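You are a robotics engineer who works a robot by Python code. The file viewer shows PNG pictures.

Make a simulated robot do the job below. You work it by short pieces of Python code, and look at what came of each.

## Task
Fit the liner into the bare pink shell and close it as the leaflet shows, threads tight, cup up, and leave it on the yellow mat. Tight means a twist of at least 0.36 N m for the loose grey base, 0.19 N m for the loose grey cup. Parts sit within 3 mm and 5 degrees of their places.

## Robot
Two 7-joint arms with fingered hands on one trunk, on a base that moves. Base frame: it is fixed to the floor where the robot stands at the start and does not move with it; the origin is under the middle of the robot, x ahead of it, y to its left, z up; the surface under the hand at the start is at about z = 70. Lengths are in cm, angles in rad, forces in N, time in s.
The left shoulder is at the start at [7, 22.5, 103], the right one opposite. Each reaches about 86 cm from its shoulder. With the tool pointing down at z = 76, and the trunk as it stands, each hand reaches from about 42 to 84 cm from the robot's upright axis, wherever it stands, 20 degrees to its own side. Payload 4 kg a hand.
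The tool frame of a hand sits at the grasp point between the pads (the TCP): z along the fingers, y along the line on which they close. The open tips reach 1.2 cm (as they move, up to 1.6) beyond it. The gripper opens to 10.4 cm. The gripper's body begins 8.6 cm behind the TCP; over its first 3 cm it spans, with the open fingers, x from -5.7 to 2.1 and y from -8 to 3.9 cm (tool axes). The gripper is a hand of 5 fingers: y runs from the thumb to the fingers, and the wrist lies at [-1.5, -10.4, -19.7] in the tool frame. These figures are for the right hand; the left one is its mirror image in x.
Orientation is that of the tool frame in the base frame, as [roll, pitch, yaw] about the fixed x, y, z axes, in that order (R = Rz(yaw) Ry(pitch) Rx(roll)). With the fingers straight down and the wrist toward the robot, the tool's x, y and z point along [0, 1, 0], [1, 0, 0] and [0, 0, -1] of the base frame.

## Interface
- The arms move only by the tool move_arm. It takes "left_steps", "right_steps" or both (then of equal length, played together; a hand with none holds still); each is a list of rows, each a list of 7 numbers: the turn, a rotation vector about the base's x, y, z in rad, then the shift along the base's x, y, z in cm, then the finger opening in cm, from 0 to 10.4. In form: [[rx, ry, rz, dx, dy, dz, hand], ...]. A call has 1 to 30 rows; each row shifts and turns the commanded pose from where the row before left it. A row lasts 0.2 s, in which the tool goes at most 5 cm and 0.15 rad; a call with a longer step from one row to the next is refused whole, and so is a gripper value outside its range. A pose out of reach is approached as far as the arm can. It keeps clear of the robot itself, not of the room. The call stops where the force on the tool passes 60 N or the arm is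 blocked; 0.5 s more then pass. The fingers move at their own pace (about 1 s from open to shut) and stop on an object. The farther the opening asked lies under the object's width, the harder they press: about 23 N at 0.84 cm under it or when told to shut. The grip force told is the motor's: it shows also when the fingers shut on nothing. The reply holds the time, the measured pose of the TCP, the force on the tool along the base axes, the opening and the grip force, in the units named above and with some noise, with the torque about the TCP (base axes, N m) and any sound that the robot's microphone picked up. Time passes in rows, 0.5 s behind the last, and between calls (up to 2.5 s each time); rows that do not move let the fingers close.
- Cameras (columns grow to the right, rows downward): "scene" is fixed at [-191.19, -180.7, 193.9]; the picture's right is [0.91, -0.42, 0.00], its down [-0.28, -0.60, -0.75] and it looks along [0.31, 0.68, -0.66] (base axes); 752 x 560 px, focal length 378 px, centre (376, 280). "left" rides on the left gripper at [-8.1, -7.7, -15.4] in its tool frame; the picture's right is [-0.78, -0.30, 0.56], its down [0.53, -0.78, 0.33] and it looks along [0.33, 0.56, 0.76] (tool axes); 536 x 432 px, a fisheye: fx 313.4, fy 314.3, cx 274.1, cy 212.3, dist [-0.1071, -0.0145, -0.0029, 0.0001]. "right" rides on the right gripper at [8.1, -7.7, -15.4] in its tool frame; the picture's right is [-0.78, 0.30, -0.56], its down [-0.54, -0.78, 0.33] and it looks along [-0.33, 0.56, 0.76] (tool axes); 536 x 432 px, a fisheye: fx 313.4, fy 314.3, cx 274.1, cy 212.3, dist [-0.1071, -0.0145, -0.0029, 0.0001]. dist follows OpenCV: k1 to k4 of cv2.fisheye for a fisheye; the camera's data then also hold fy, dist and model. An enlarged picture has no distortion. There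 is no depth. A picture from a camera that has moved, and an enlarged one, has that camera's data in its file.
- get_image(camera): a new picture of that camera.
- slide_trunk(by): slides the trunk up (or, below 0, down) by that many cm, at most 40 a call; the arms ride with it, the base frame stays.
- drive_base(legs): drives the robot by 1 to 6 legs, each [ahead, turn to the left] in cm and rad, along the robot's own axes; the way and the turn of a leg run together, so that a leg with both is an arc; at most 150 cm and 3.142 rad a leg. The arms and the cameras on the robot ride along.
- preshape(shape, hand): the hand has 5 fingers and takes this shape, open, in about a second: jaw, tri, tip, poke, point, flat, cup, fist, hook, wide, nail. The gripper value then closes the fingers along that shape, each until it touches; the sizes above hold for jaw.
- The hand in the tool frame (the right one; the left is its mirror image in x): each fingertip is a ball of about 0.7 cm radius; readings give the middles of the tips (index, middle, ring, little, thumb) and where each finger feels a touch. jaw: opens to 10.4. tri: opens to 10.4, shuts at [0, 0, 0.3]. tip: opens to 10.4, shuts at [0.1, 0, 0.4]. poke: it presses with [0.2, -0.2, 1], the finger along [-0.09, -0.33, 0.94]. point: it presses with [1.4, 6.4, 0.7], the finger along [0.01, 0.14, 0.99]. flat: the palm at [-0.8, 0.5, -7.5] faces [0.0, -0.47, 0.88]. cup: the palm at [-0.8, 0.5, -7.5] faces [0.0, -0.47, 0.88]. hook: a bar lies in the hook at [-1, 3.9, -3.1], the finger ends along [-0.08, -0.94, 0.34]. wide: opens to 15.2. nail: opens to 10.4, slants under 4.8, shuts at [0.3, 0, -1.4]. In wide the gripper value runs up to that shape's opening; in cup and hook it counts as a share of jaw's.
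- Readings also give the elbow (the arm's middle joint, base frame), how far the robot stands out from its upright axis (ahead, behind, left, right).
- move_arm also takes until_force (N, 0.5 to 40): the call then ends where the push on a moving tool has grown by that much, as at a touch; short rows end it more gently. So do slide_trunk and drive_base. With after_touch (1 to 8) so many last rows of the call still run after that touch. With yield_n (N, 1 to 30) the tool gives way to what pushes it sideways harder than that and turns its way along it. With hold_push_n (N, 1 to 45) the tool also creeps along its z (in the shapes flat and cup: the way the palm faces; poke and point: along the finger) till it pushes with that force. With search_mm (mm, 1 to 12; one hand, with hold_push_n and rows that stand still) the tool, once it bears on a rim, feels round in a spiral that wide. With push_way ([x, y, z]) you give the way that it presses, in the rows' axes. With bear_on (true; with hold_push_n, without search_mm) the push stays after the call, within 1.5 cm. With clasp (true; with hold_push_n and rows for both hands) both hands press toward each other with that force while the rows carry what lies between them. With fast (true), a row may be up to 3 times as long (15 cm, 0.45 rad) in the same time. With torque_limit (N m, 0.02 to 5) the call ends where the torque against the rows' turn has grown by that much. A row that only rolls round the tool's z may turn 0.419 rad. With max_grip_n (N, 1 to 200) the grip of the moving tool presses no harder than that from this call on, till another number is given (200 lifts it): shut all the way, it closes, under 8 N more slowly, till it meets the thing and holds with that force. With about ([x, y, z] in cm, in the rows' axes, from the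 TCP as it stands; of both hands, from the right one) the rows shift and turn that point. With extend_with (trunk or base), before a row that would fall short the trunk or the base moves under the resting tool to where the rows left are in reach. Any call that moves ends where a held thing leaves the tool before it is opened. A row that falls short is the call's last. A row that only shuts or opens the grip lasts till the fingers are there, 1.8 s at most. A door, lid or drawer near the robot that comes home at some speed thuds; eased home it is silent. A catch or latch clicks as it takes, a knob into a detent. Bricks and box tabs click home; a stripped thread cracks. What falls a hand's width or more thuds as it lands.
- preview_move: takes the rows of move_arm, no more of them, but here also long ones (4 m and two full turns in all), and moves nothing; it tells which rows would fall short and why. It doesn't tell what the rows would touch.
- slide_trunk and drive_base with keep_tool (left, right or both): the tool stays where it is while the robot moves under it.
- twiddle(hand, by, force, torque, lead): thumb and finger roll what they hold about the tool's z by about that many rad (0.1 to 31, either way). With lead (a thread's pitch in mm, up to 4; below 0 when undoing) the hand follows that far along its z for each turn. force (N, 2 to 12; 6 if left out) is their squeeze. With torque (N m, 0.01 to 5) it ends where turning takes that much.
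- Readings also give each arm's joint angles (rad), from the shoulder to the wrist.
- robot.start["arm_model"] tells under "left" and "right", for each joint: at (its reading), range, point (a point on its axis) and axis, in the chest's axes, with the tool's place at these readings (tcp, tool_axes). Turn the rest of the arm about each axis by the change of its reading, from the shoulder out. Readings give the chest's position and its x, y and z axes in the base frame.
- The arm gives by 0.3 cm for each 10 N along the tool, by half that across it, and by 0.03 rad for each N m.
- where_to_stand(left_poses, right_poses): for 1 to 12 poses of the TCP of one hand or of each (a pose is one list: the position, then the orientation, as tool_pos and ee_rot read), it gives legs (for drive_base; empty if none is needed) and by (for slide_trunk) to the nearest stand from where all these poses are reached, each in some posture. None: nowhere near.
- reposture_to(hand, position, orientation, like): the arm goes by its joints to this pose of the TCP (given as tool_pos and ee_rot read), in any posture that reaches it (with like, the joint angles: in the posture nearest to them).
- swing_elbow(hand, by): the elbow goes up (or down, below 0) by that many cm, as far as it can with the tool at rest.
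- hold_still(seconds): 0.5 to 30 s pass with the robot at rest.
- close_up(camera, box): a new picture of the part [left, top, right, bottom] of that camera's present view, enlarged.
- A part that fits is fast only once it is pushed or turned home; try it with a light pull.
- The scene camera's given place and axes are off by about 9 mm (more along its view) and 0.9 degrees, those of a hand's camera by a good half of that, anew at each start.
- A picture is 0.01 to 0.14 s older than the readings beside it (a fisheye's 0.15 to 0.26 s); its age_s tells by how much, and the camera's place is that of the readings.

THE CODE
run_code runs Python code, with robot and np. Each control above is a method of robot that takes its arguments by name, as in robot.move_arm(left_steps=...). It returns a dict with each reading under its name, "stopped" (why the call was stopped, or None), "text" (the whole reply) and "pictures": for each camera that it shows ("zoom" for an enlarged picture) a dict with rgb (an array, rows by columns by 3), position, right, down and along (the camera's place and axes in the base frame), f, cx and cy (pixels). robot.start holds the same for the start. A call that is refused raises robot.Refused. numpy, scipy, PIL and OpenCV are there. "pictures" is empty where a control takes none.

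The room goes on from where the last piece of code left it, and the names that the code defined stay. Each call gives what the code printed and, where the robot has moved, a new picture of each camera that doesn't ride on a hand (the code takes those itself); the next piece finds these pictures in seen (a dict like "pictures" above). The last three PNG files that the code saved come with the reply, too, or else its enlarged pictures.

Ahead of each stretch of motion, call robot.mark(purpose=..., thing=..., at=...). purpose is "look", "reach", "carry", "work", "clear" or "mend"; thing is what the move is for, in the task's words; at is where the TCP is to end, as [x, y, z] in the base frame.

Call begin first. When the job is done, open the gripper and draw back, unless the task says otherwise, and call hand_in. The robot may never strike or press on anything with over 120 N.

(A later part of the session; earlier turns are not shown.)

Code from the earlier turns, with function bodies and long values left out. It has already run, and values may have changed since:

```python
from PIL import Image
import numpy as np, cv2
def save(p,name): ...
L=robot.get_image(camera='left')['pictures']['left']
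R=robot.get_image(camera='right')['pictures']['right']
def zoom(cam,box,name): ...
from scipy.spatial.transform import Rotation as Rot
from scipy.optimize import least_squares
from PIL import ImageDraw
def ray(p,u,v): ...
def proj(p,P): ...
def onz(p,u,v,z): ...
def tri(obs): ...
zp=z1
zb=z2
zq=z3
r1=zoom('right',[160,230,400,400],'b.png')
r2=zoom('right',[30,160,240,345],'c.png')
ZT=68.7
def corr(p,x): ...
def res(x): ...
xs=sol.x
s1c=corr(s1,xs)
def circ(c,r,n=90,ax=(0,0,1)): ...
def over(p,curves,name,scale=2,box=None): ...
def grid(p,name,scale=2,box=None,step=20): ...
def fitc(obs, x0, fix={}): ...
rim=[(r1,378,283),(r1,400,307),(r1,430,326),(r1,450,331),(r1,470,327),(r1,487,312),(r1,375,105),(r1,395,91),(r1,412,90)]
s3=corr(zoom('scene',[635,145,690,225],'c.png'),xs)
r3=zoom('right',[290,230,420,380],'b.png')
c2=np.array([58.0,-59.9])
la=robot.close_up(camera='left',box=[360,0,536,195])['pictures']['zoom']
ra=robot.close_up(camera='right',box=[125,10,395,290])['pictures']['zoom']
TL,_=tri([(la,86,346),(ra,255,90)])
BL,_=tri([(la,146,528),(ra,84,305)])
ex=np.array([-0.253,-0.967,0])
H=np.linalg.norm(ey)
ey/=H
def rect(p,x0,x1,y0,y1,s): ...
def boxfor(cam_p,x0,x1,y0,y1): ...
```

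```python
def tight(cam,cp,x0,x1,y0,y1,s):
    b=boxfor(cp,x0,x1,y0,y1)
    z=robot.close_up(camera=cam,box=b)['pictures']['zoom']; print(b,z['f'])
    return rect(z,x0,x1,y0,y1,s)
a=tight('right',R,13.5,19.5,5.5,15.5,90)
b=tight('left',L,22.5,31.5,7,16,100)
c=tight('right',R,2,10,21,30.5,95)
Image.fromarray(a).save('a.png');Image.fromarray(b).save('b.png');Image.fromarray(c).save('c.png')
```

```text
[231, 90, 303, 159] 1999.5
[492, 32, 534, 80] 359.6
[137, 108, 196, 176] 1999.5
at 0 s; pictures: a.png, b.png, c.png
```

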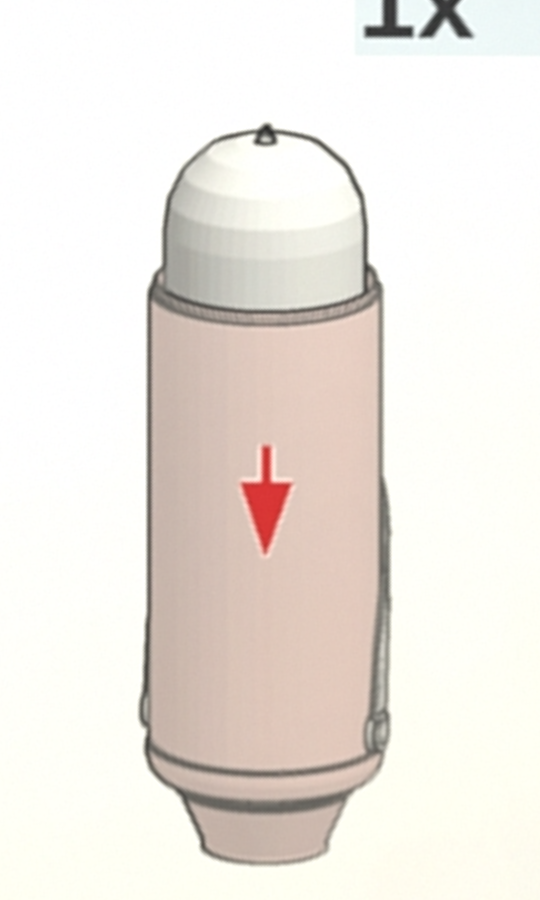

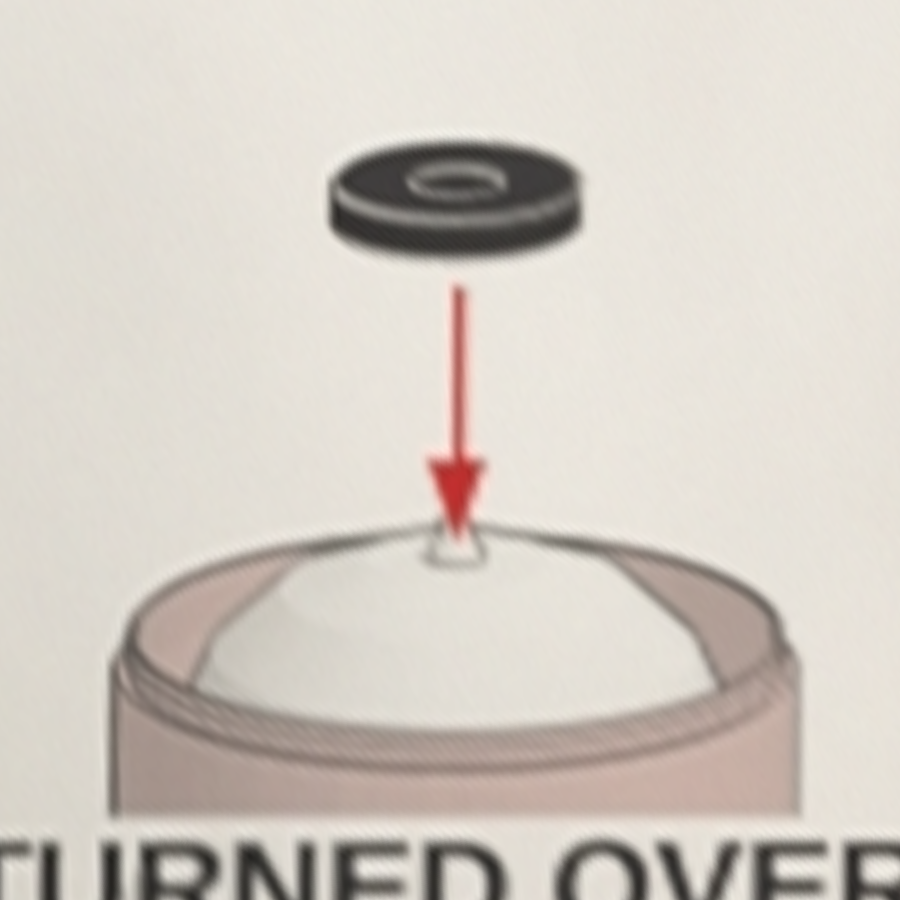

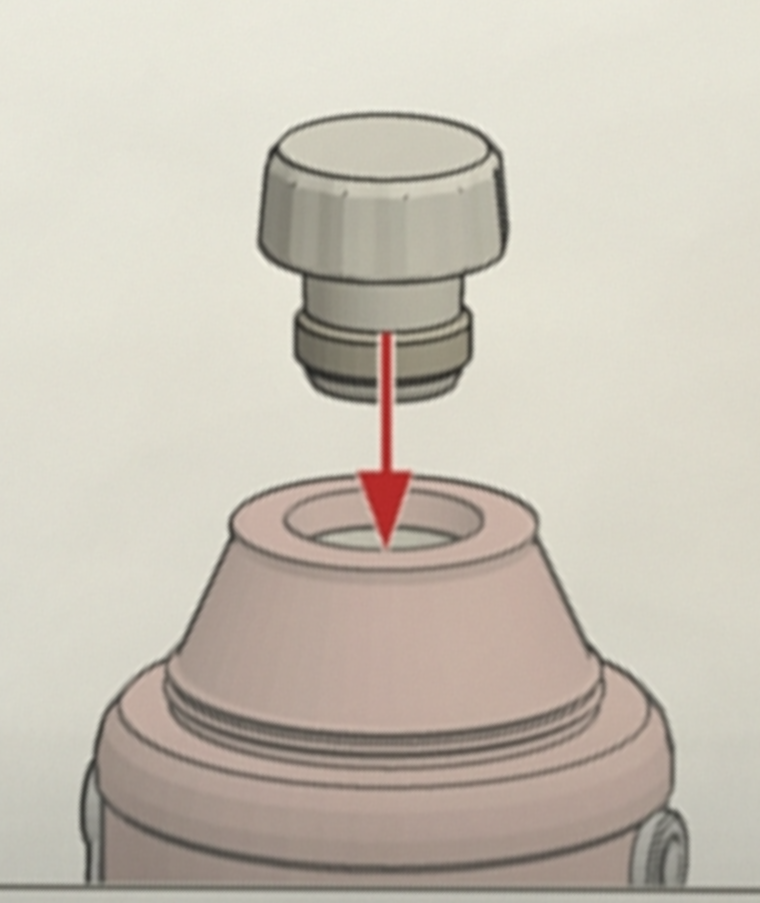

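```python
AM=robot.start['arm_model']
def fk(hand,q,full=False):
    m=AM[hand]; Rm=np.eye(3); t=np.zeros(3); P=[];A=[]
    for i in range(7):
        p=Rm@np.array(m['point'][i])+t; a=Rm@np.array(m['axis'][i]); a/=np.linalg.norm(a)
        P.append(p);A.append(a)
        Ri=Rot.from_rotvec(a*(q[i]-m['at'][i])).as_matrix()
        Rm=Ri@Rm; t=Ri@(t-p)+p
    tcp=Rm@np.array(m['tcp'])+t; Rt=Rm@np.array(m['tool_axes']).T
    return (tcp,Rt,np.array(P),np.array(A)) if full else (tcp,Rt)
def Rz(a): return Rot.from_rotvec([0,0,a]).as_matrix()
def ik(hand,pos,Rt,q0,chest,it=60,center=0.05):
    cp,cR=chest; pos=cR.T@(np.array(pos,float)-cp); Rt=cR.T@Rt
    rg=np.array(AM[hand]['range']); q=np.array(q0,float); mid=rg.mean(1); w=(rg[:,1]-rg[:,0])/2
    for k in range(it):
        t,Rm,P,A=fk(hand,q,True)
        e=np.r_[(pos-t)/30,Rot.from_matrix(Rt@Rm.T).as_rotvec()]
        J=np.vstack([np.cross(A,t-P).T/30,A.T])
        Jp=J.T@np.linalg.inv(J@J.T+1e-3*np.eye(6))
        dq=Jp@e+(np.eye(7)-np.linalg.pinv(J)@J)@(-center*((q-mid)/w)**3)*(k<it-5)
        n=np.abs(dq).max(); 
        if n>0.3: dq*=0.3/n
        q=np.clip(q+dq,rg[:,0],rg[:,1])
    t,Rm,P,A=fk(hand,q,True)
    err=(np.linalg.norm(pos-t),np.linalg.norm(Rot.from_matrix(Rt@Rm.T).as_rotvec()))
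    return q,err,cR@P[3]+cp,cR@P[5]+cp
def frame(z,x):
    z=np.array(z,float);z/=np.linalg.norm(z);x=np.array(x,float);x=x-z*(x@z);x/=np.linalg.norm(x); return np.stack([x,np.cross(z,x),z],1)
def side(deg,up=1): a=np.radians(deg); return frame([np.cos(a),np.sin(a),0],[0,0,up])
def down(deg): a=np.radians(deg); return frame([0,0,-1],[-np.sin(a),np.cos(a),0])  # y along heading deg
def eul(Rm): return Rot.from_matrix(Rm).as_euler('xyz')
def Rof(r,h): return Rot.from_euler('xyz',r[h+'_ee_rot']).as_matrix()
print('front edge',onz(r2,0,202,ZT),onz(r2,442,535,ZT))
print('right edge',onz(zb,462,170,ZT),onz(zb,404,535,ZT))
print('left edge',onz(zp,45,0,ZT),onz(zp,138,535,ZT))
for z in (76,78,80,82,84): print(z,onz(s3,207,531,z),onz(s3,490,499,z),onz(zb,535,245,z),onz(zb,500,535,z))
lz=robot.close_up(camera='left',box=[290,90,536,410])['pictures']['zoom']
print('left bench corner',tri([(L,263,86),(zq,489,317)]))
```

```text
front edge [42.41 12.12 68.7 ] [ 30.15 -33.23  68.7 ]
right edge [ 57.58 -88.55  68.7 ] [ 27.57 -81.16  68.7 ]
left edge [86.35 22.06 68.7 ] [60.12 29.03 68.7 ]
76 [ 19.34 -78.77  76.  ] [ 44.81 -85.17  76.  ] [ 51.91 -89.61  76.  ] [ 30.6 -82.9  76. ]
78 [ 15.76 -80.5   78.  ] [ 40.81 -86.8   78.  ] [ 51.38 -85.95  78.  ] [ 31.06 -79.55  78.  ]
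80 [ 12.19 -82.23  80.  ] [ 36.8  -88.42  80.  ] [ 50.85 -82.3   80.  ] [ 31.52 -76.21  80.  ]
82 [  8.61 -83.97  82.  ] [ 32.79 -90.05  82.  ] [ 50.33 -78.64  82.  ] [ 31.98 -72.86  82.  ]
84 [  5.03 -85.7   84.  ] [ 28.79 -91.67  84.  ] [ 49.8  -74.98  84.  ] [ 32.44 -69.52  84.  ]
left bench corner (array([105.11,  17.48,  84.67]), [0.16, 0.16])
at 0 s; pictures: 028_zoom.png
```

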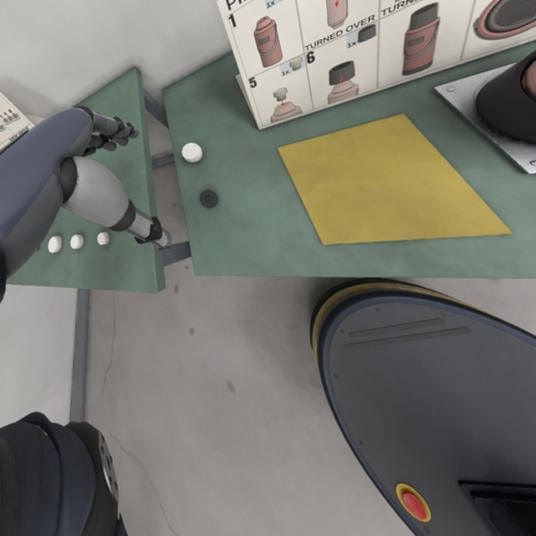

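```python
print('left bench edge',onz(lz,137,68,84.7),onz(lz,157,290,84.7))
q0={h:np.array(AM[h]['at']) for h in('left','right')}
SH=np.array([52,-31.4]); LN=np.array([57.5,-59.2]); MAT=np.array([53.05,-7.35])
def test(hd,dz,items):
    ch=(np.array([0,0,103.+dz]),Rz(hd))
    for name,h,p,Rt,qs in items:
        q,e,el,w=ik(h,p,Rt,qs,ch,it=150,center=0.15)
        print(f'{name:12s}',h[0],q,'err %.2f %.2f'%e,'elb',el.round(0),'wr',w.round(0))
qn=np.array([0.8,0.5,-0.5,1.5,0.5,-0.5,0.5])
items=[('liner',"right",[*LN,86.5],side(5,1),q0['right']),
('linerpre',"right",[LN[0]-11,LN[1]-1,87],side(5,1),q0['right']),
('flip hi',"right",[*SH,119],side(-20,-1),q0['right']),
('flip lo',"right",[*SH,105],side(-20,-1),q0['right']),
('dome hi',"left",[*SH,118],down(-60),q0['left']),
('dome lo',"left",[*SH,102.5],down(-60),q0['left']),
('pad',"left",[62.2,20.5,69.5],down(10),q0['left']),
('stopper',"left",[75.3,18.1,71.5],down(10),q0['left']),
('base',"right",[38.7,-45.3,70.8],down(0),q0['right']),
('cup',"right",[39.3,-68.2,75],down(-30),q0['right']),
('hold',"left",[*SH,90],side(-35,1),q0['left']),
('hold2',"left",[*SH,90],side(-80,-1),q0['left']),
('mat',"left",[*MAT,83],side(-70,-1),q0['left'])]
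items+=[('scr%d'%a,'right',[*SH,103],down(a),q0['right']) for a in (120,90,45,0,-45,-90)]
test(-0.38,10,items)
```

```text
left bench edge [104.73  18.18  84.7 ] [48.28 33.53 84.7 ]
liner        r [ 0.44  0.11  0.19  1.21  0.45 -0.1   1.14] err 0.00 0.00 elb [ 11. -33.  84.] wr [ 37. -51.  85.]
linerpre     r [ 0.14  0.22  0.26  1.57  0.55 -0.21  1.2 ] err 0.00 0.00 elb [  1. -33.  82.] wr [ 26. -52.  85.]
flip hi      r [ 1.25  0.86 -0.93  2.13  0.66 -0.69 -0.75] err 0.00 0.00 elb [ 10. -54. 107.] wr [ 30. -34. 120.]
flip lo      r [ 0.89  0.88 -0.99  2.14  0.15 -0.48 -0.54] err 0.00 0.00 elb [  6. -53. 100.] wr [ 30. -34. 106.]
dome hi      l [ 1.88  0.03 -1.22  1.04  1.42 -1.44  0.38] err 0.00 0.00 elb [ 43.   6. 124.] wr [ 48. -22. 138.]
dome lo      l [ 1.59  0.13 -1.31  1.33  1.21 -1.27  0.54] err 0.00 0.00 elb [ 46.   8. 114.] wr [ 48. -22. 122.]
pad          l [ 0.25  1.04 -0.62  1.76  0.37 -1.1   1.24] err 0.00 0.00 elb [31. 42. 96.] wr [52. 20. 89.]
stopper      l [ 0.66  0.79 -0.71  1.24  0.48 -1.04  0.91] err 0.00 0.00 elb [38. 33. 95.] wr [65. 18. 91.]
base         r [ 0.5   0.97 -0.86  1.75  0.82 -0.8   0.31] err 0.00 0.00 elb [ -2. -52.  96.] wr [ 28. -47.  91.]
cup          r [ 0.69  0.98 -0.73  1.23  0.96 -0.84  0.29] err 0.00 0.00 elb [  1. -53.  99.] wr [ 30. -64.  95.]
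hold         l [ 0.72  0.35 -1.17  1.68 -0.41 -0.27 -0.38] err 0.00 0.00 elb [38. 19. 90.] wr [ 42. -12.  91.]
hold2        l [ 0.13 -0.24 -0.43  1.64 -0.32 -0.29  1.71] err 0.00 0.00 elb [17.  8. 82.] wr [ 38. -14.  89.]
mat          l [-0.26  0.09 -0.13  1.93  0.51 -0.1   1.12] err 0.00 0.00 elb [10. 23. 81.] wr [36.  8. 82.]
scr120       r [ 1.65  0.09 -1.21  0.45  1.9  -2.01 -1.9 ] err 1.76 0.08 elb [ 28. -37. 116.] wr [ 59. -40. 123.]
scr90        r [ 1.52  0.33 -1.06  0.92  1.87 -1.78 -1.25] err 0.00 0.00 elb [ 24. -44. 112.] wr [ 53. -42. 123.]
scr45        r [ 1.45  0.57 -1.07  1.42  1.62 -1.38 -0.35] err 0.00 0.00 elb [ 19. -49. 111.] wr [ 46. -40. 123.]
scr0         r [ 1.58  0.63 -1.28  1.69  1.21 -1.35  0.68] err 0.00 0.00 elb [ 17. -50. 114.] wr [ 42. -33. 123.]
scr-45       r [ 1.79  0.45 -1.56  1.65  1.13 -1.66  1.55] err 0.00 0.00 elb [ 21. -46. 120.] wr [ 44. -25. 123.]
scr-90       r [ 1.91  0.19 -1.78  1.3   1.41 -1.92  2.17] err 0.00 0.00 elb [ 25. -39. 123.] wr [ 50. -21. 123.]
at 0 s; pictures: none, as the robot has not moved
```

```python
from scipy.interpolate import PchipInterpolator, CubicSpline
from scipy.spatial.transform import Slerp, RotationSpline
ST={'r':robot.start}
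def keep(r): ST['r']=r; return r
def cur(h):
    r=ST['r']; return np.array(r[h+'_tool_pos'],float),Rof(r,h),r[h+'_width']
def show(r,hs=('left','right'),tips=False):
    print('t',r['time'],'stopped',r['stopped'])
    for h in hs:
        print(h,'pos',r[h+'_tool_pos'],'rot',r[h+'_ee_rot'],'F',r[h+'_wrist_force'],'T',r[h+'_wrist_torque'],'w',r[h+'_width'],'g',r[h+'_grasp_force'])
        print('   q',r[h+'_joint angles'],'elb',r[h+'_elbow'])
        if tips: print('   tips',r[h+'_fingertips'])
    known=set(robot.start.keys())
    for k in r:
        if k not in known: print('  ',k,r[k])
robot.mark(purpose='reach',thing='liner',at=[46,-60,87])
r=keep(robot.slide_trunk(by=10))
r=keep(robot.drive_base(legs=[[0,-0.38]])); print(r['text'])
L=robot.get_image(camera='left')['pictures']['left']; save(L,'l.png')
R=robot.get_image(camera='right')['pictures']['right']; save(R,'r.png')
```

```text
time: 3.9
left_tool_pos: [61.18, -4.8, 115.01]
left_ee_rot: [3.141, 0.0, 1.196]
left_wrist_force: [1.0, 0.2, -0.2]
left_wrist_torque: [0.01, 0.03, -0.01]
left_width: 10.37
left_grasp_force: 0.0
left_shape: jaw
left_fingertips: [[-0.62, 5.85, 0.31], [1.16, 5.88, 0.43], [2.81, 5.96, -0.01], [4.3, 5.68, -1.88], [-0.01, -5.96, 0.18]]
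left_joint angles: [1.484, 0.492, -0.698, 1.634, 0.906, -1.986, 0.709]
left_elbow: [47.64, 20.89, 111.84]
right_tool_pos: [38.14, -35.25, 113.82]
right_ee_rot: [-3.142, 0.001, 1.193]
right_wrist_force: [0.3, -0.2, -0.2]
right_wrist_torque: [0.01, -0.01, 0.02]
right_width: 10.37
right_grasp_force: 0.0
right_shape: jaw
right_fingertips: [[0.62, 5.71, 0.35], [-1.06, 5.88, 0.34], [-2.83, 5.9, -0.01], [-4.2, 5.75, -1.85], [0.06, -5.84, 0.21]]
right_joint angles: [1.709, 0.822, -1.012, 2.028, 1.332, -1.868, 1.075]
right_elbow: [11.33, -53.35, 116.91]
trunk travel left (down, up): [-62.3, 31.7]
robot x, y, heading: [0.18, -0.03, -0.373]
stands out: [66.3, 27.0, 44.9, 53.2]
chest position: [-0.09, -0.02, 112.78]
chest axes: [[0.9307, -0.3658, -0.0002], [0.3658, 0.9307, 0.0006], [-0.0001, -0.0007, 1.0]]
at 4 s; pictures: scene, l.png, r.png
```

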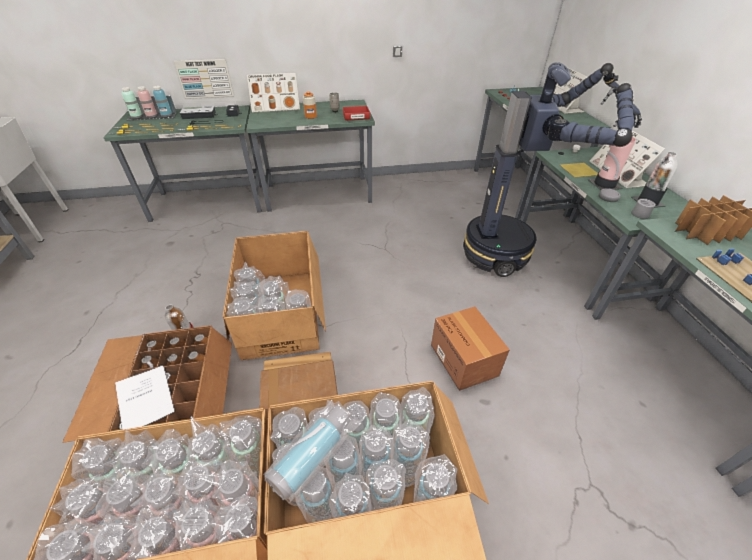

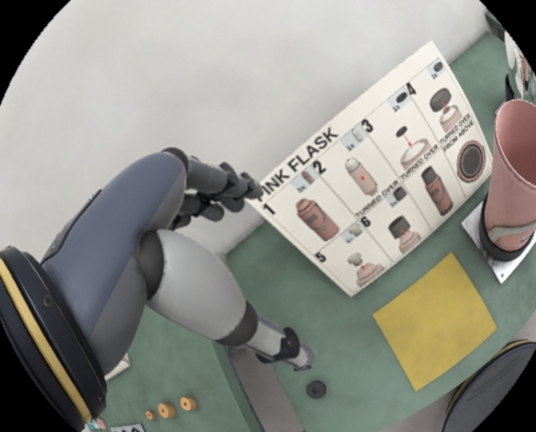

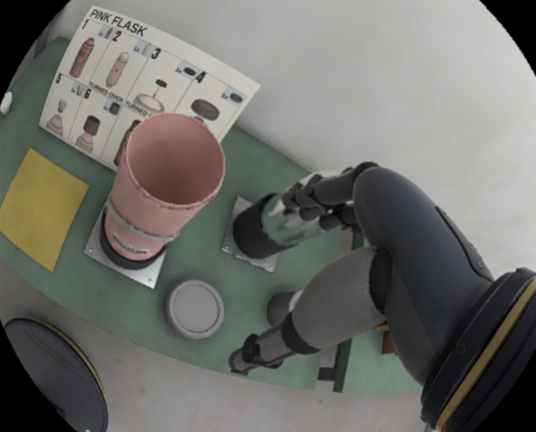

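```python
ra1=zoom('right',[80,100,240,295],'a.png')
ra2=zoom('right',[160,160,340,345],'b.png')
la1=zoom('left',[450,20,536,290],'c.png')
print(onz(ra2,0,0,70))
over(ra1,[circ([*SH,101.3],5.85),circ([*SH,69.1],7),circ([*SH,75.3],7)],'a.png',1.8)
over(ra2,[circ([*LN,79.7],6.1),circ([*LN,69.1],6.1),circ([*LN,100.5],2.1),circ([38.68,-45.28,72.3],5.7),circ([38.68,-45.28,68.7],6.2)],'b.png',1.8)
over(la1,[circ([*SH,101.3],5.85),circ([*SH,69.1],7),circ([*LN,100.5],2.1),circ([*LN,91],5.3)],'c.png',1.8)
```

```text
2.08 times; it has an f, cx and cy of its own (536, 536, 3)
2.53 times; it has an f, cx and cy of its own (536, 536, 3)
0.66 times; it has an f, cx and cy of its own (536, 536, 3)
[ 69.25 -32.09  70.  ]
at 4 s; pictures: a.png, b.png, c.png
```

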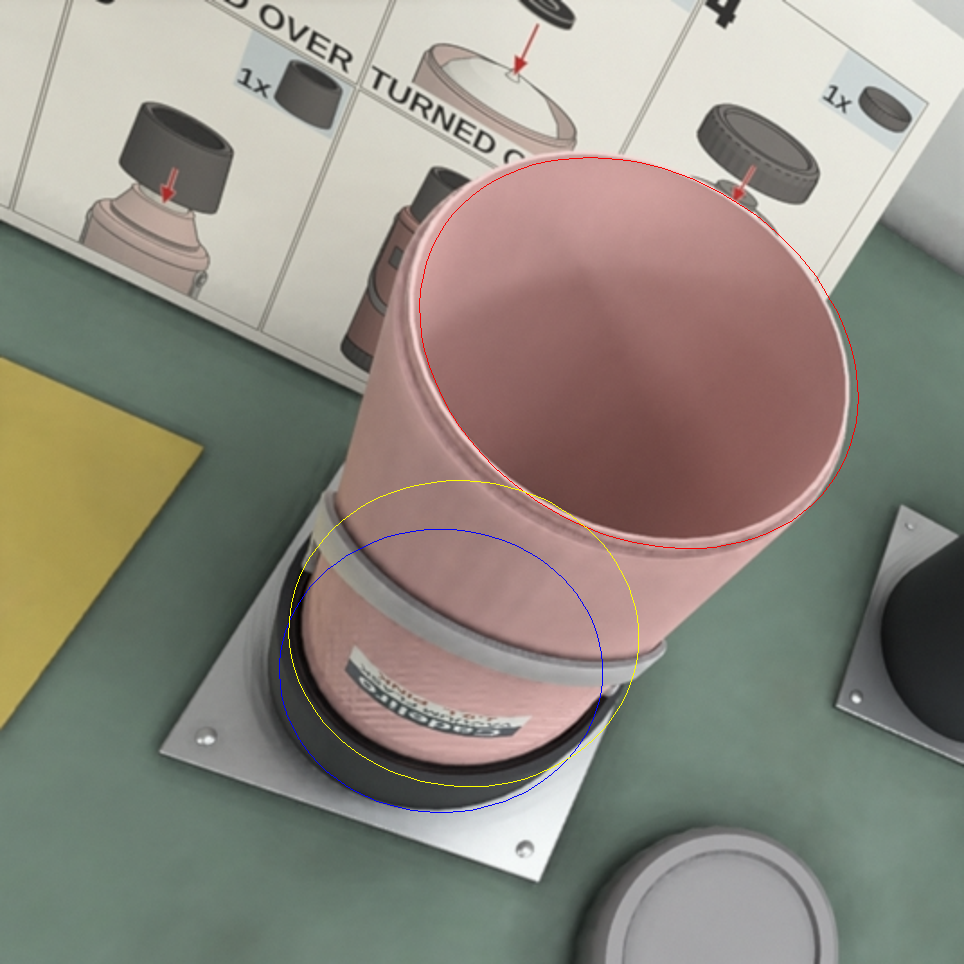

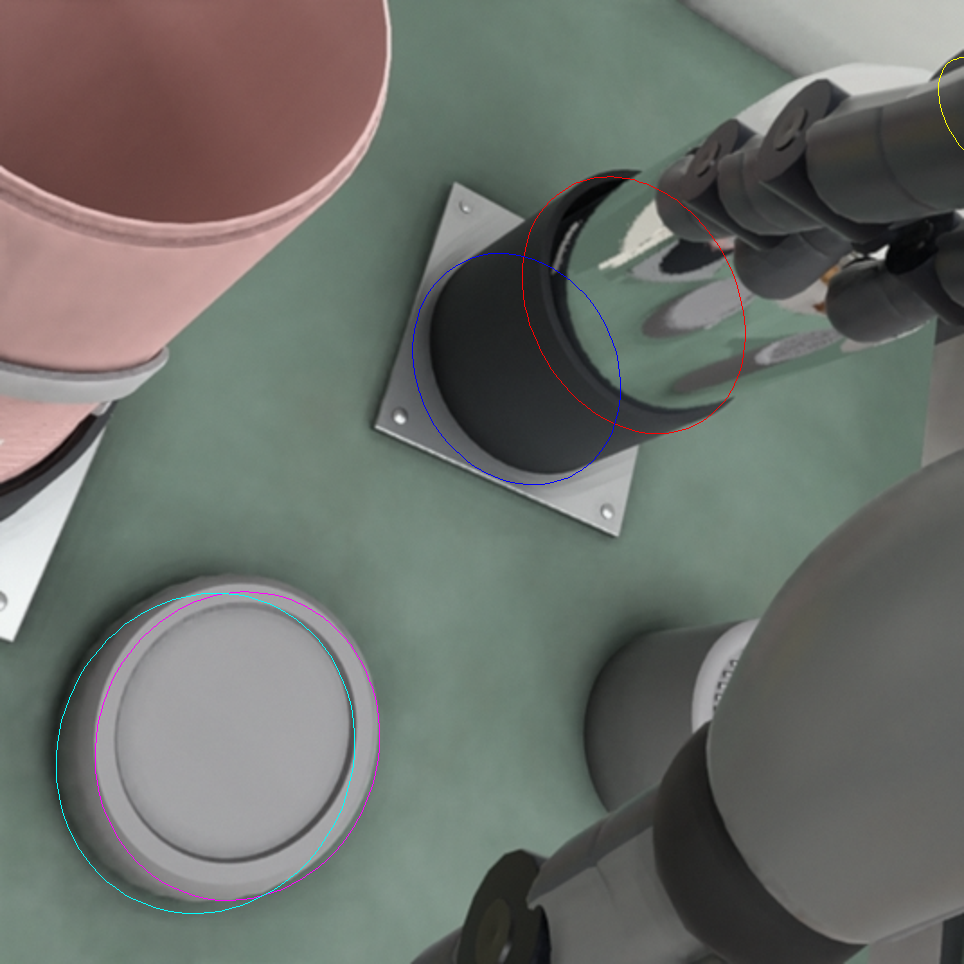

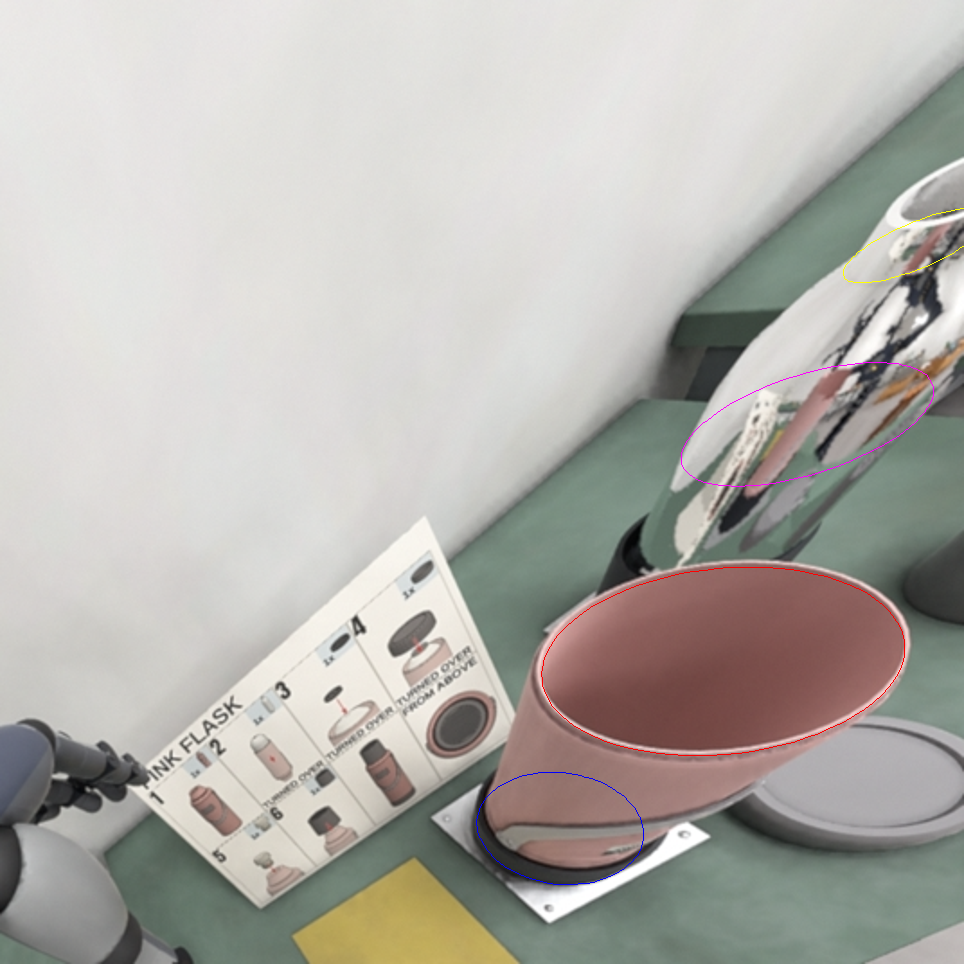

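```python
la2=zoom('left',[495,15,536,110],'a.png')
grid(la2,'a.png',1.8,step=40)
s4=corr(zoom('scene',[630,145,690,215],'b.png'),xs); grid(s4,'b.png',1.4,step=40)
ra3=zoom('right',[220,150,350,280],'c.png'); grid(ra3,'c.png',1.8,step=40)
```

```text
1.03 times; it has an f, cx and cy of its own (536, 536, 3)
8.00 times; it has an f, cx and cy of its own (560, 752, 3)
3.94 times; it has an f, cx and cy of its own (536, 536, 3)
at 4 s; pictures: a.png, b.png, c.png
```

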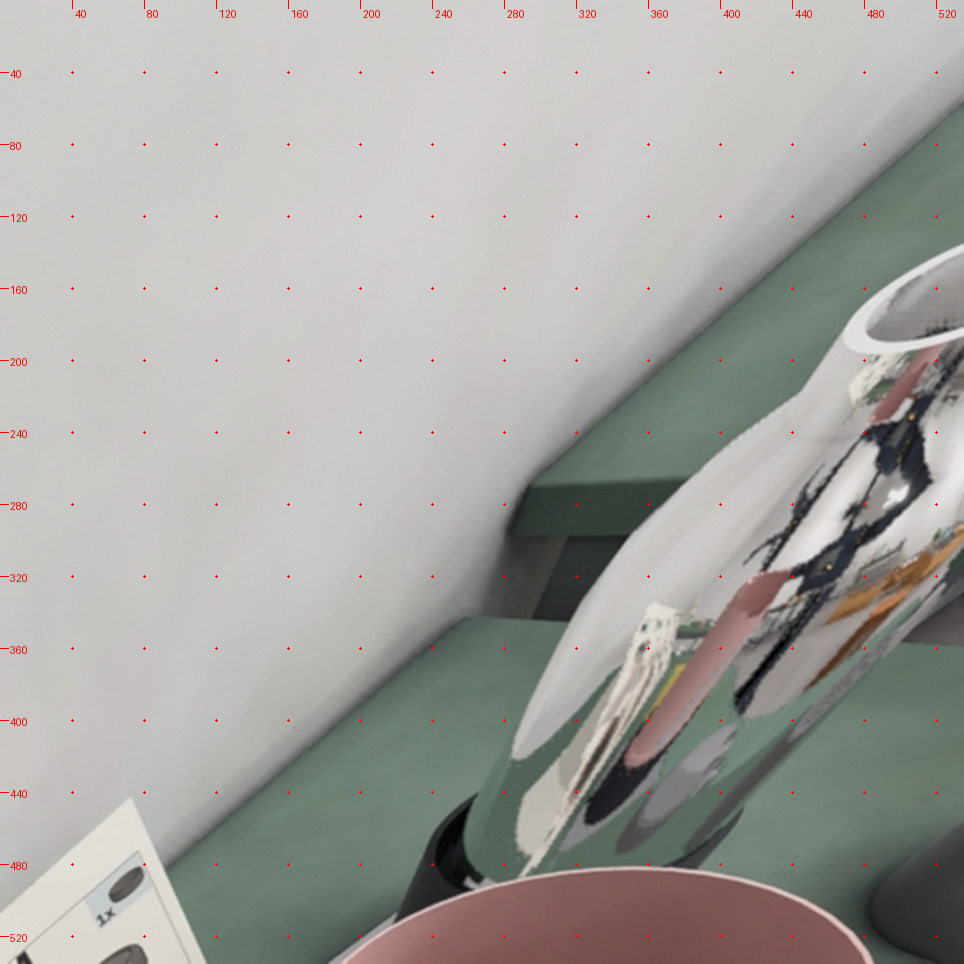

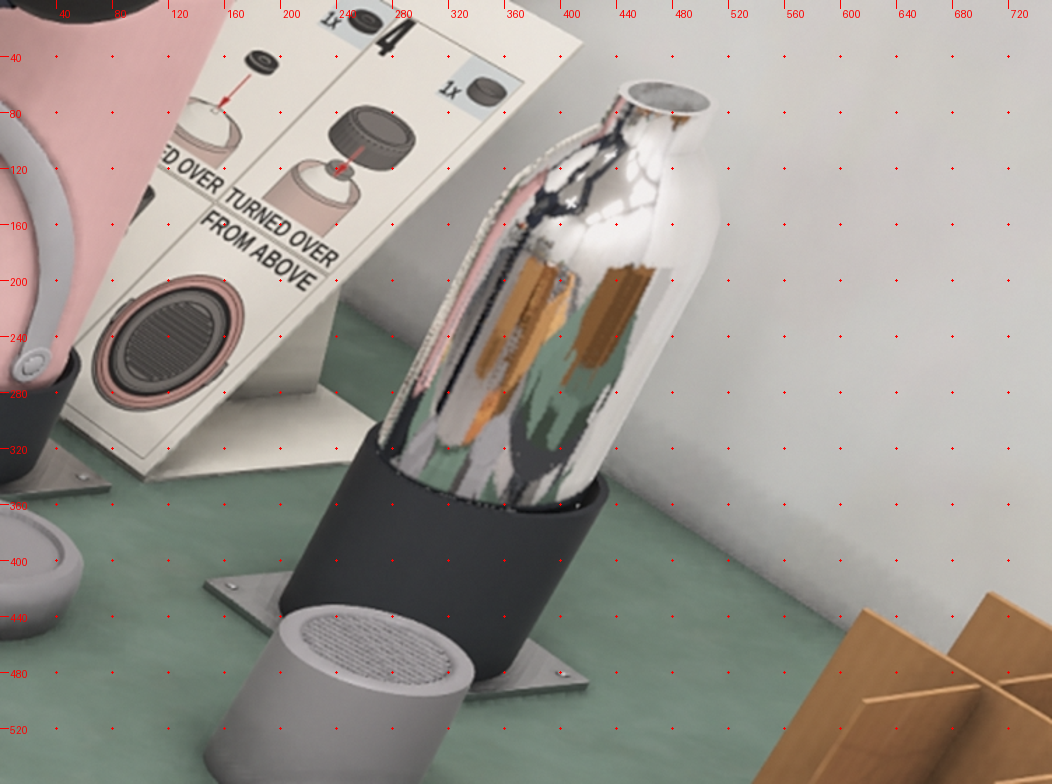

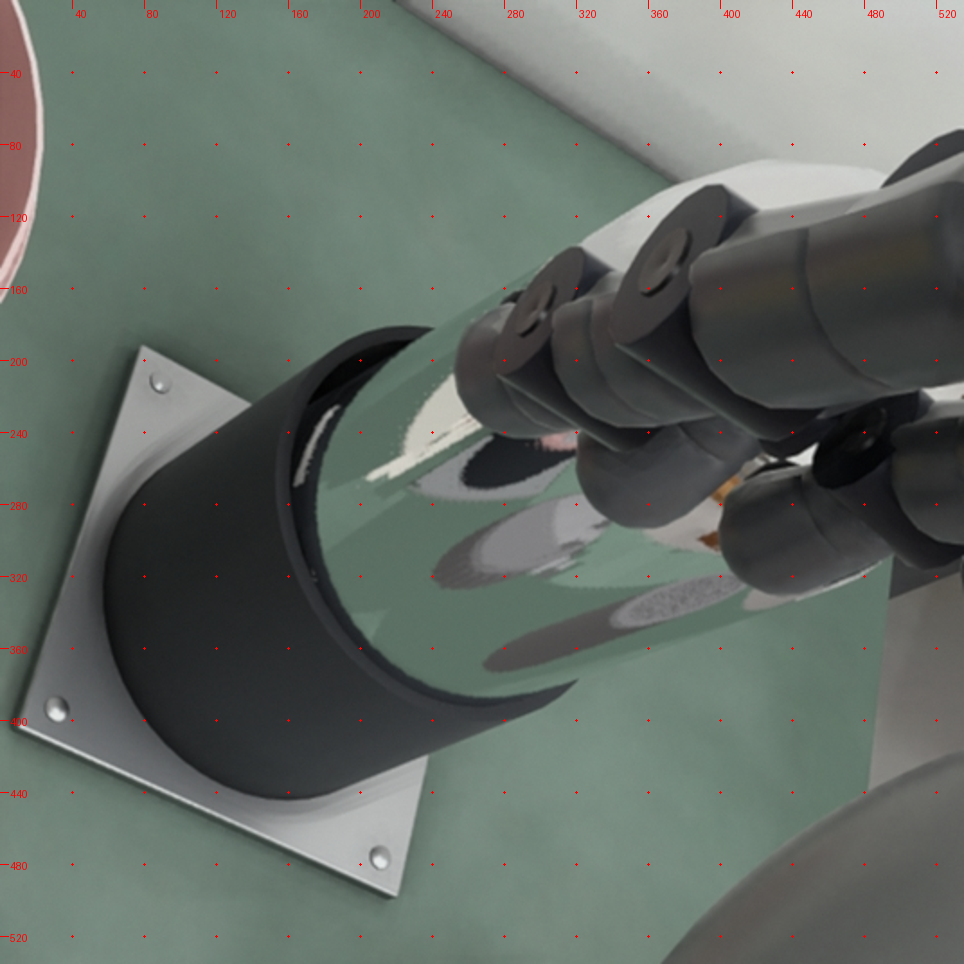

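```python
def linedist(p,u,v,c,a):
    o,d=ray(p,u,v); n=np.cross(d,a); n/=np.linalg.norm(n); return abs((o-c)@n)
sil=[(la2,258,460),(la2,283,414),(la2,414,446),(la2,503,356),(ra3,240,182),(ra3,289,151),(ra3,321,378),(ra3,494,316),(s4,270,314),(s4,336,171),(s4,426,341),(s4,500,204)]
def f(x):
    c=np.array([x[0],x[1],86]);a=np.array([x[2],x[3],1]);a/=np.linalg.norm(a)
    o=[linedist(p,u,v,c,a)-x[4] for p,u,v in sil]
    top=c+a*x[5]; oo,d=ray(s4,475,70.5); o+=list(np.cross(top-oo,d))
    for u,v in [(469,186),(482,196),(536,185),(536,134),(500,153)]:
        oo,d=ray(la2,u,v); P=oo+d*((top-oo)@a)/(d@a); o.append(0.5*(np.linalg.norm(P-top)-2.15))
    return o
s=least_squares(f,[57.5,-59.2,0,0,5.3,14.5]); print(np.round(s.x,3),s.fun)
print([onz(ra3,u,v,69.1) for u,v in [(79,192),(8,402),(220,497)]])
print(fitc([(ra3,u/1.8,v/1.8) for u,v in [(410,326),(350,338),(300,385),(277,480),(295,570),(345,650),(420,702),(490,716)]],[58,-60,79.7,6.1],{3:6.1}))
```

```text
[ 57.34 -59.58  -0.06  -0.01   5.23  15.99] [ 0.    0.12 -0.23 -0.2  -0.14  0.01  0.3   0.03 -0.02  0.32 -0.08 -0.11
 -0.32  0.92  0.35  0.32  0.11 -0.26  0.51  0.51]
[array([ 66.79, -55.1 ,  69.1 ]), array([ 53.12, -51.31,  69.1 ]), array([ 49.47, -65.08,  69.1 ])]
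(array([ 58.4 , -60.49,  79.16,   6.1 ]), array([ 0.  ,  0.02, -0.01, -0.04,  0.01,  0.05, -0.02, -0.01]))
at 4 s; pictures: none, as the robot has not moved
```

```python
def curve(start,wps,v=4.0,w=0.125):
    P=[np.array(start[0],float)]+[np.array(x[0],float) for x in wps]; Rs=[start[1]]+[x[1] for x in wps]; W=[start[2]]+[x[2] for x in wps]
    T=[0]
    for i in range(1,len(P)):
        T.append(T[-1]+max(np.linalg.norm(P[i]-P[i-1])/v,Rot.from_matrix(Rs[i]@Rs[i-1].T).magnitude()/w,0.3))
    T=np.array(T); fp=PchipInterpolator(T,np.array(P)); sl=Slerp(T,Rot.from_matrix(np.array(Rs)))
    return T[-1],(lambda s:(fp(s),sl(np.clip(s,0,T[-1])).as_matrix(),float(np.interp(s,T,W))))
def ease(n):
    v=np.ones(n)
    if n>=5: v[0]=v[-1]=0.4; v[1]=v[-2]=0.8
    elif n>=3: v[0]=v[-1]=0.6
    return np.r_[0,np.cumsum(v)/v.sum()]
def sample(start,wps,n=None,v=4.0,w=0.125):
    T,f=curve(start,wps,v,w); N=n or max(1,int(np.ceil(T)))
    while True:
        ps=[f(s*T) for s in ease(N)]
        rows=[[*Rot.from_matrix(b[1]@a[1].T).as_rotvec(),*(b[0]-a[0]),b[2]] for a,b in zip(ps[:-1],ps[1:])]
        A=np.array(rows)
        if n or (np.linalg.norm(A[:,:3],axis=1).max()<=min(0.148,w*1.15) and np.linalg.norm(A[:,3:6],axis=1).max()<=min(4.9,v*1.2)): break
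        N+=1
    return [[float(x) for x in r] for r in rows],ps
def chest():
    r=ST['r']; return np.array(r['chest position'],float),np.array(r['chest axes'],float).T
OBST={'shell':(SH,6.6,69,101.3),'liner':(np.array([57.2,-59.6]),5.8,69,101.9),'lholder':(np.array([58.2,-60.2]),6.1,69,79.3),'cup':(np.array([39.3,-68.2]),5,69,77.2),'base':(np.array([38.8,-45.3]),6.3,69,72.4)}
def cyld(P,o):
    c,r,z0,z1=o; dr=np.hypot(P[:,0]-c[0],P[:,1]-c[1])-r; dz=np.maximum(P[:,2]-z1,z0-P[:,2])
    return np.where((dr>0)&(dz>0),np.hypot(dr,dz),np.maximum(dr,dz))
def handballs(h,p,Rt,w):
    m=1 if h=='right' else -1; y=w/2+0.7
    B=[(0,-y,0,.9),(0,-y-.2,-4,1.2),(0,-5,-8,2.3),(.6,y,0,.9),(-2.8,y,0,.9),(-4.3,y,-1.8,.9),(.8,y,-4,1.2),(-4.5,y-.5,-4,1.2),(0.5,2.5,-9,2),(-4,2.5,-9,2),(-1.6,-2,-11,4),(-1.5,-6,-14,5),(8.1,-7.7,-15.4,3),(-1.5,-10.4,-19.7,5.5)]
    B=np.array(B); return p+(B[:,:3]*[m,1,1])@Rt.T,B[:,3]
def leafd(P):
    n=np.cross(ex,ey); q=P-TL; a=np.clip(q@ex,0,42); b=np.clip(q@ey,0,31); return np.linalg.norm(q-np.outer(a,ex)-np.outer(b,ey),axis=1)
def benchd(P):
    u=np.array([0.965,-0.262]); n=np.array([0.262,0.965])
    def box(d1,d2,dz): D=np.stack([d1,d2,dz],1); return np.where((D>0).any(1),np.linalg.norm(np.maximum(D,0),axis=1),D.max(1))
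    q=P[:,:2]-[48.3,33.5]; dl=box(-(q@n),-(q@u),P[:,2]-84.7)
    q=P[:,:2]-[17.5,-78.5]; dr=box(q@n,-(q@u),P[:,2]-77.5)
    q=P[:,:2]-[42.4,12.1]; dt=box(-(q@u),-(q@u),P[:,2]-ZT)
    return {'lbench':dl,'rbench':dr,'table':dt}
def armballs(h,ps):
    q=np.array(ST['r'][h+'_joint angles']); out=[]
    for p,Rt,w in ps:
        q,e,el,wr=ik(h,p,Rt,q,chest(),it=25,center=0.03)
        C,Rr=handballs(h,p,Rt,w); C=np.vstack([C,[el+(wr-el)*t for t in(0,.25,.5,.75)]]); Rr=np.r_[Rr,[6,5.5,5,5]]
        out.append((C,Rr,q.copy(),e,el))
    return out
def check(h,ps,skip=()):
    out=armballs(h,ps); best={}
    for i,(C,Rr,q,e,el) in enumerate(out):
        D={k:cyld(C,o) for k,o in OBST.items() if k not in skip}; D['leaflet']=leafd(C); D.update(benchd(C))
        for k,d in D.items():
            d=d-Rr; j=d.argmin()
            if k not in best or d[j]<best[k][0]: best[k]=(round(float(d[j]),1),i,int(j))
    print(h,len(ps)-1,'rows; clear',{k:v for k,v in best.items() if v[0]<10},'maxerr',np.max([o[3] for o in out],0),'q end',out[-1][2],'elb',out[-1][4])
    return out
def run(left=None,right=None,**kw):
    n=len(left or right); r=None
    for i in range(0,n,30):
        a={}
        if left: a['left_steps']=left[i:i+30]
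        if right: a['right_steps']=right[i:i+30]
        r=keep(robot.move_arm(**a,**kw))
        if r['stopped']: break
    return r
LA=np.array([-0.055,-0.008,1]); LA/=np.linalg.norm(LA)
RG=frame(np.cross(LA,np.cross([np.cos(np.radians(3)),np.sin(np.radians(3)),0],LA)),LA)
PG=np.array([57.3,-59.6,87.0])+RG[:,2]*0.5
p,Rt,w=cur('right')
rows,ps=sample((p,Rt,15.2),[(PG-RG[:,2]*11,RG,15.2)])
check('right',ps)
rows_pre=rows
```

```text
right 16 rows; clear {'shell': (9.6, 9, 0), 'liner': (3.2, 10, 3), 'lholder': (7.7, 16, 4), 'cup': (2.7, 16, 9), 'base': (7.8, 16, 11), 'table': (9.7, 16, 13)} maxerr [0. 0.] q end [ 0.13  0.28  0.15  1.53 -0.33 -0.11  2.2 ] elb [  0.27 -34.57  81.69]
at 4 s; pictures: none, as the robot has not moved
```

```python
print(robot.preview_move(right_steps=[r[:6]+[10.4] for r in rows_pre])['text'])
robot.mark(purpose='reach',thing='liner',at=[float(x) for x in PG])
r=keep(robot.preshape(shape='wide',hand='right')); print(r['right_fingertips'],r['right_width'])
rows,ps=sample(cur('right'),[(PG-RG[:,2]*11,RG,13.6)])
r=run(right=rows); show(r,['right'],True)
R=robot.get_image(camera='right')['pictures']['right']; save(R,'r.png')
rb1=robot.close_up(camera='right',box=[120,0,440,330])['pictures']['zoom']
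def cylm(c,a,r,hs): return [circ(np.array(c)+np.array(a)*h,r,ax=a) for h in hs]
over(rb1,cylm([57.3,-59.6,86],LA,5.25,[-6,0,6])+cylm([57.3,-59.6,86],LA,2.15,[16]),'a.png',1.8)
```

```text
every row is in reach
right fingertips at the last pose, as now bent (base frame): [[47.3, -65.8, 87.1], [47.5, -65.9, 85.4], [47.2, -65.9, 83.6], [45.4, -65.8, 82.0], [46.7, -54.2, 86.5]]
[[0.65, 8.06, -1.31], [-1.02, 8.14, -1.22], [-2.8, 7.85, -1.34], [-4.43, 7.25, -3.19], [-0.02, -8.33, -1.35]] 15.05
t 8.6 stopped None
right pos [46.69, -60.39, 86.3] rot [-0.031, -1.516, -3.055] F [0.9, -0.3, 0.2] T [-0.02, 0.03, -0.02] w 13.58 g 0.0
   q [0.112, 0.438, -0.007, 1.531, -0.998, -0.206, 3.03] elb [-1.85, -38.4, 83.49]
   tips [[0.54, 7.38, -0.69], [-1.04, 7.55, -0.57], [-2.66, 7.52, -1.04], [-4.29, 6.96, -2.92], [-0.05, -7.48, -0.81]]
   right joints allow a turn about the tool's z of [3.491, 0.0]
at 9 s; pictures: scene, r.png, a.png
```

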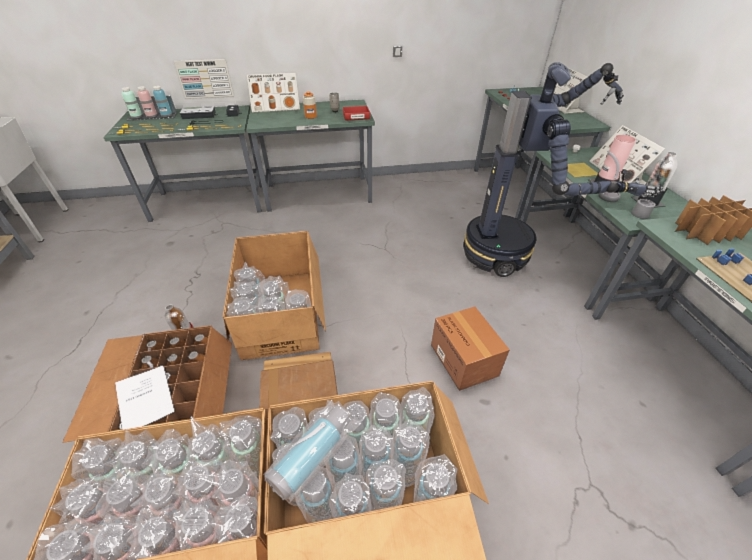

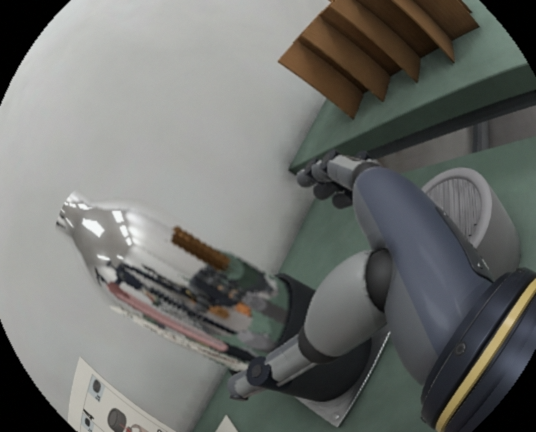

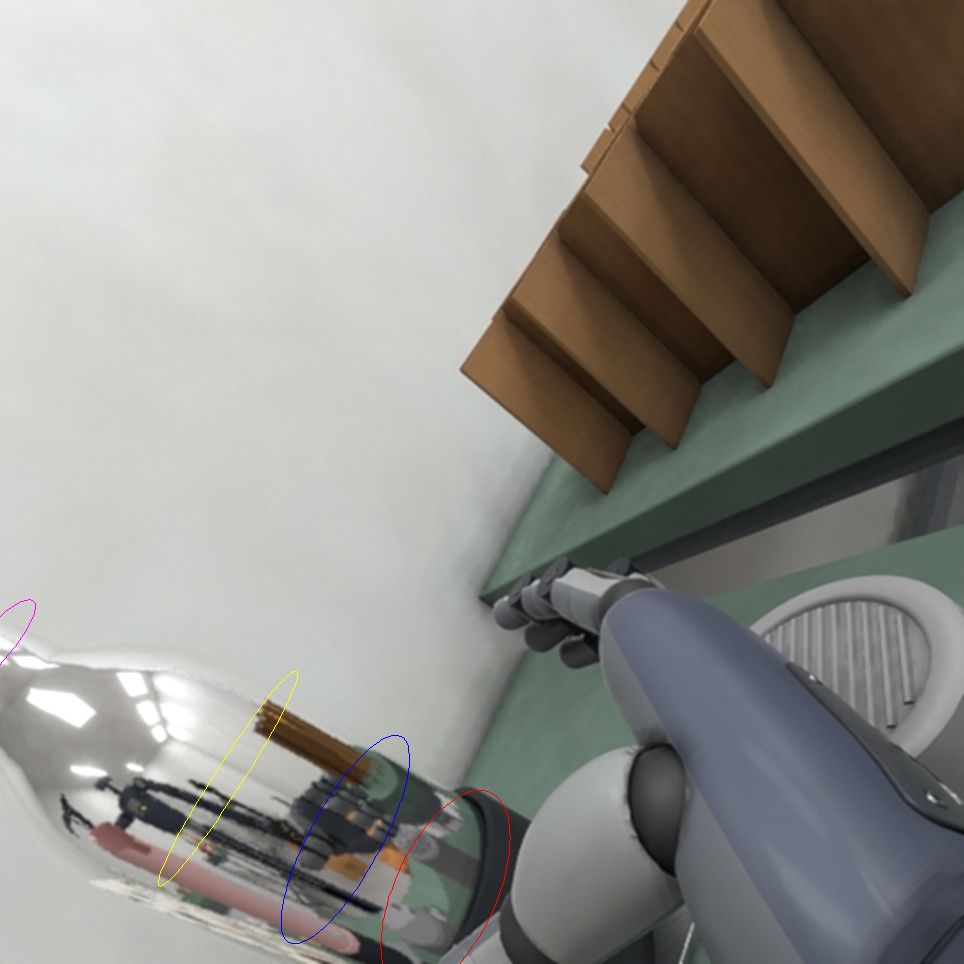

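```python
rb2=zoom('right',[50,170,300,380],'a.png'); grid(rb2,'a.png',1.8,step=40)
rb3=zoom('right',[215,320,400,432],'b.png'); grid(rb3,'b.png',1.8,step=40)
rb4=zoom('right',[60,340,240,432],'c.png'); grid(rb4,'c.png',1.8,step=40)
```

```text
1.20 times; it has an f, cx and cy of its own (536, 536, 3)
1.96 times; it has an f, cx and cy of its own (536, 536, 3)
0.84 times; it has an f, cx and cy of its own (536, 536, 3)
at 9 s; pictures: a.png, b.png, c.png
```

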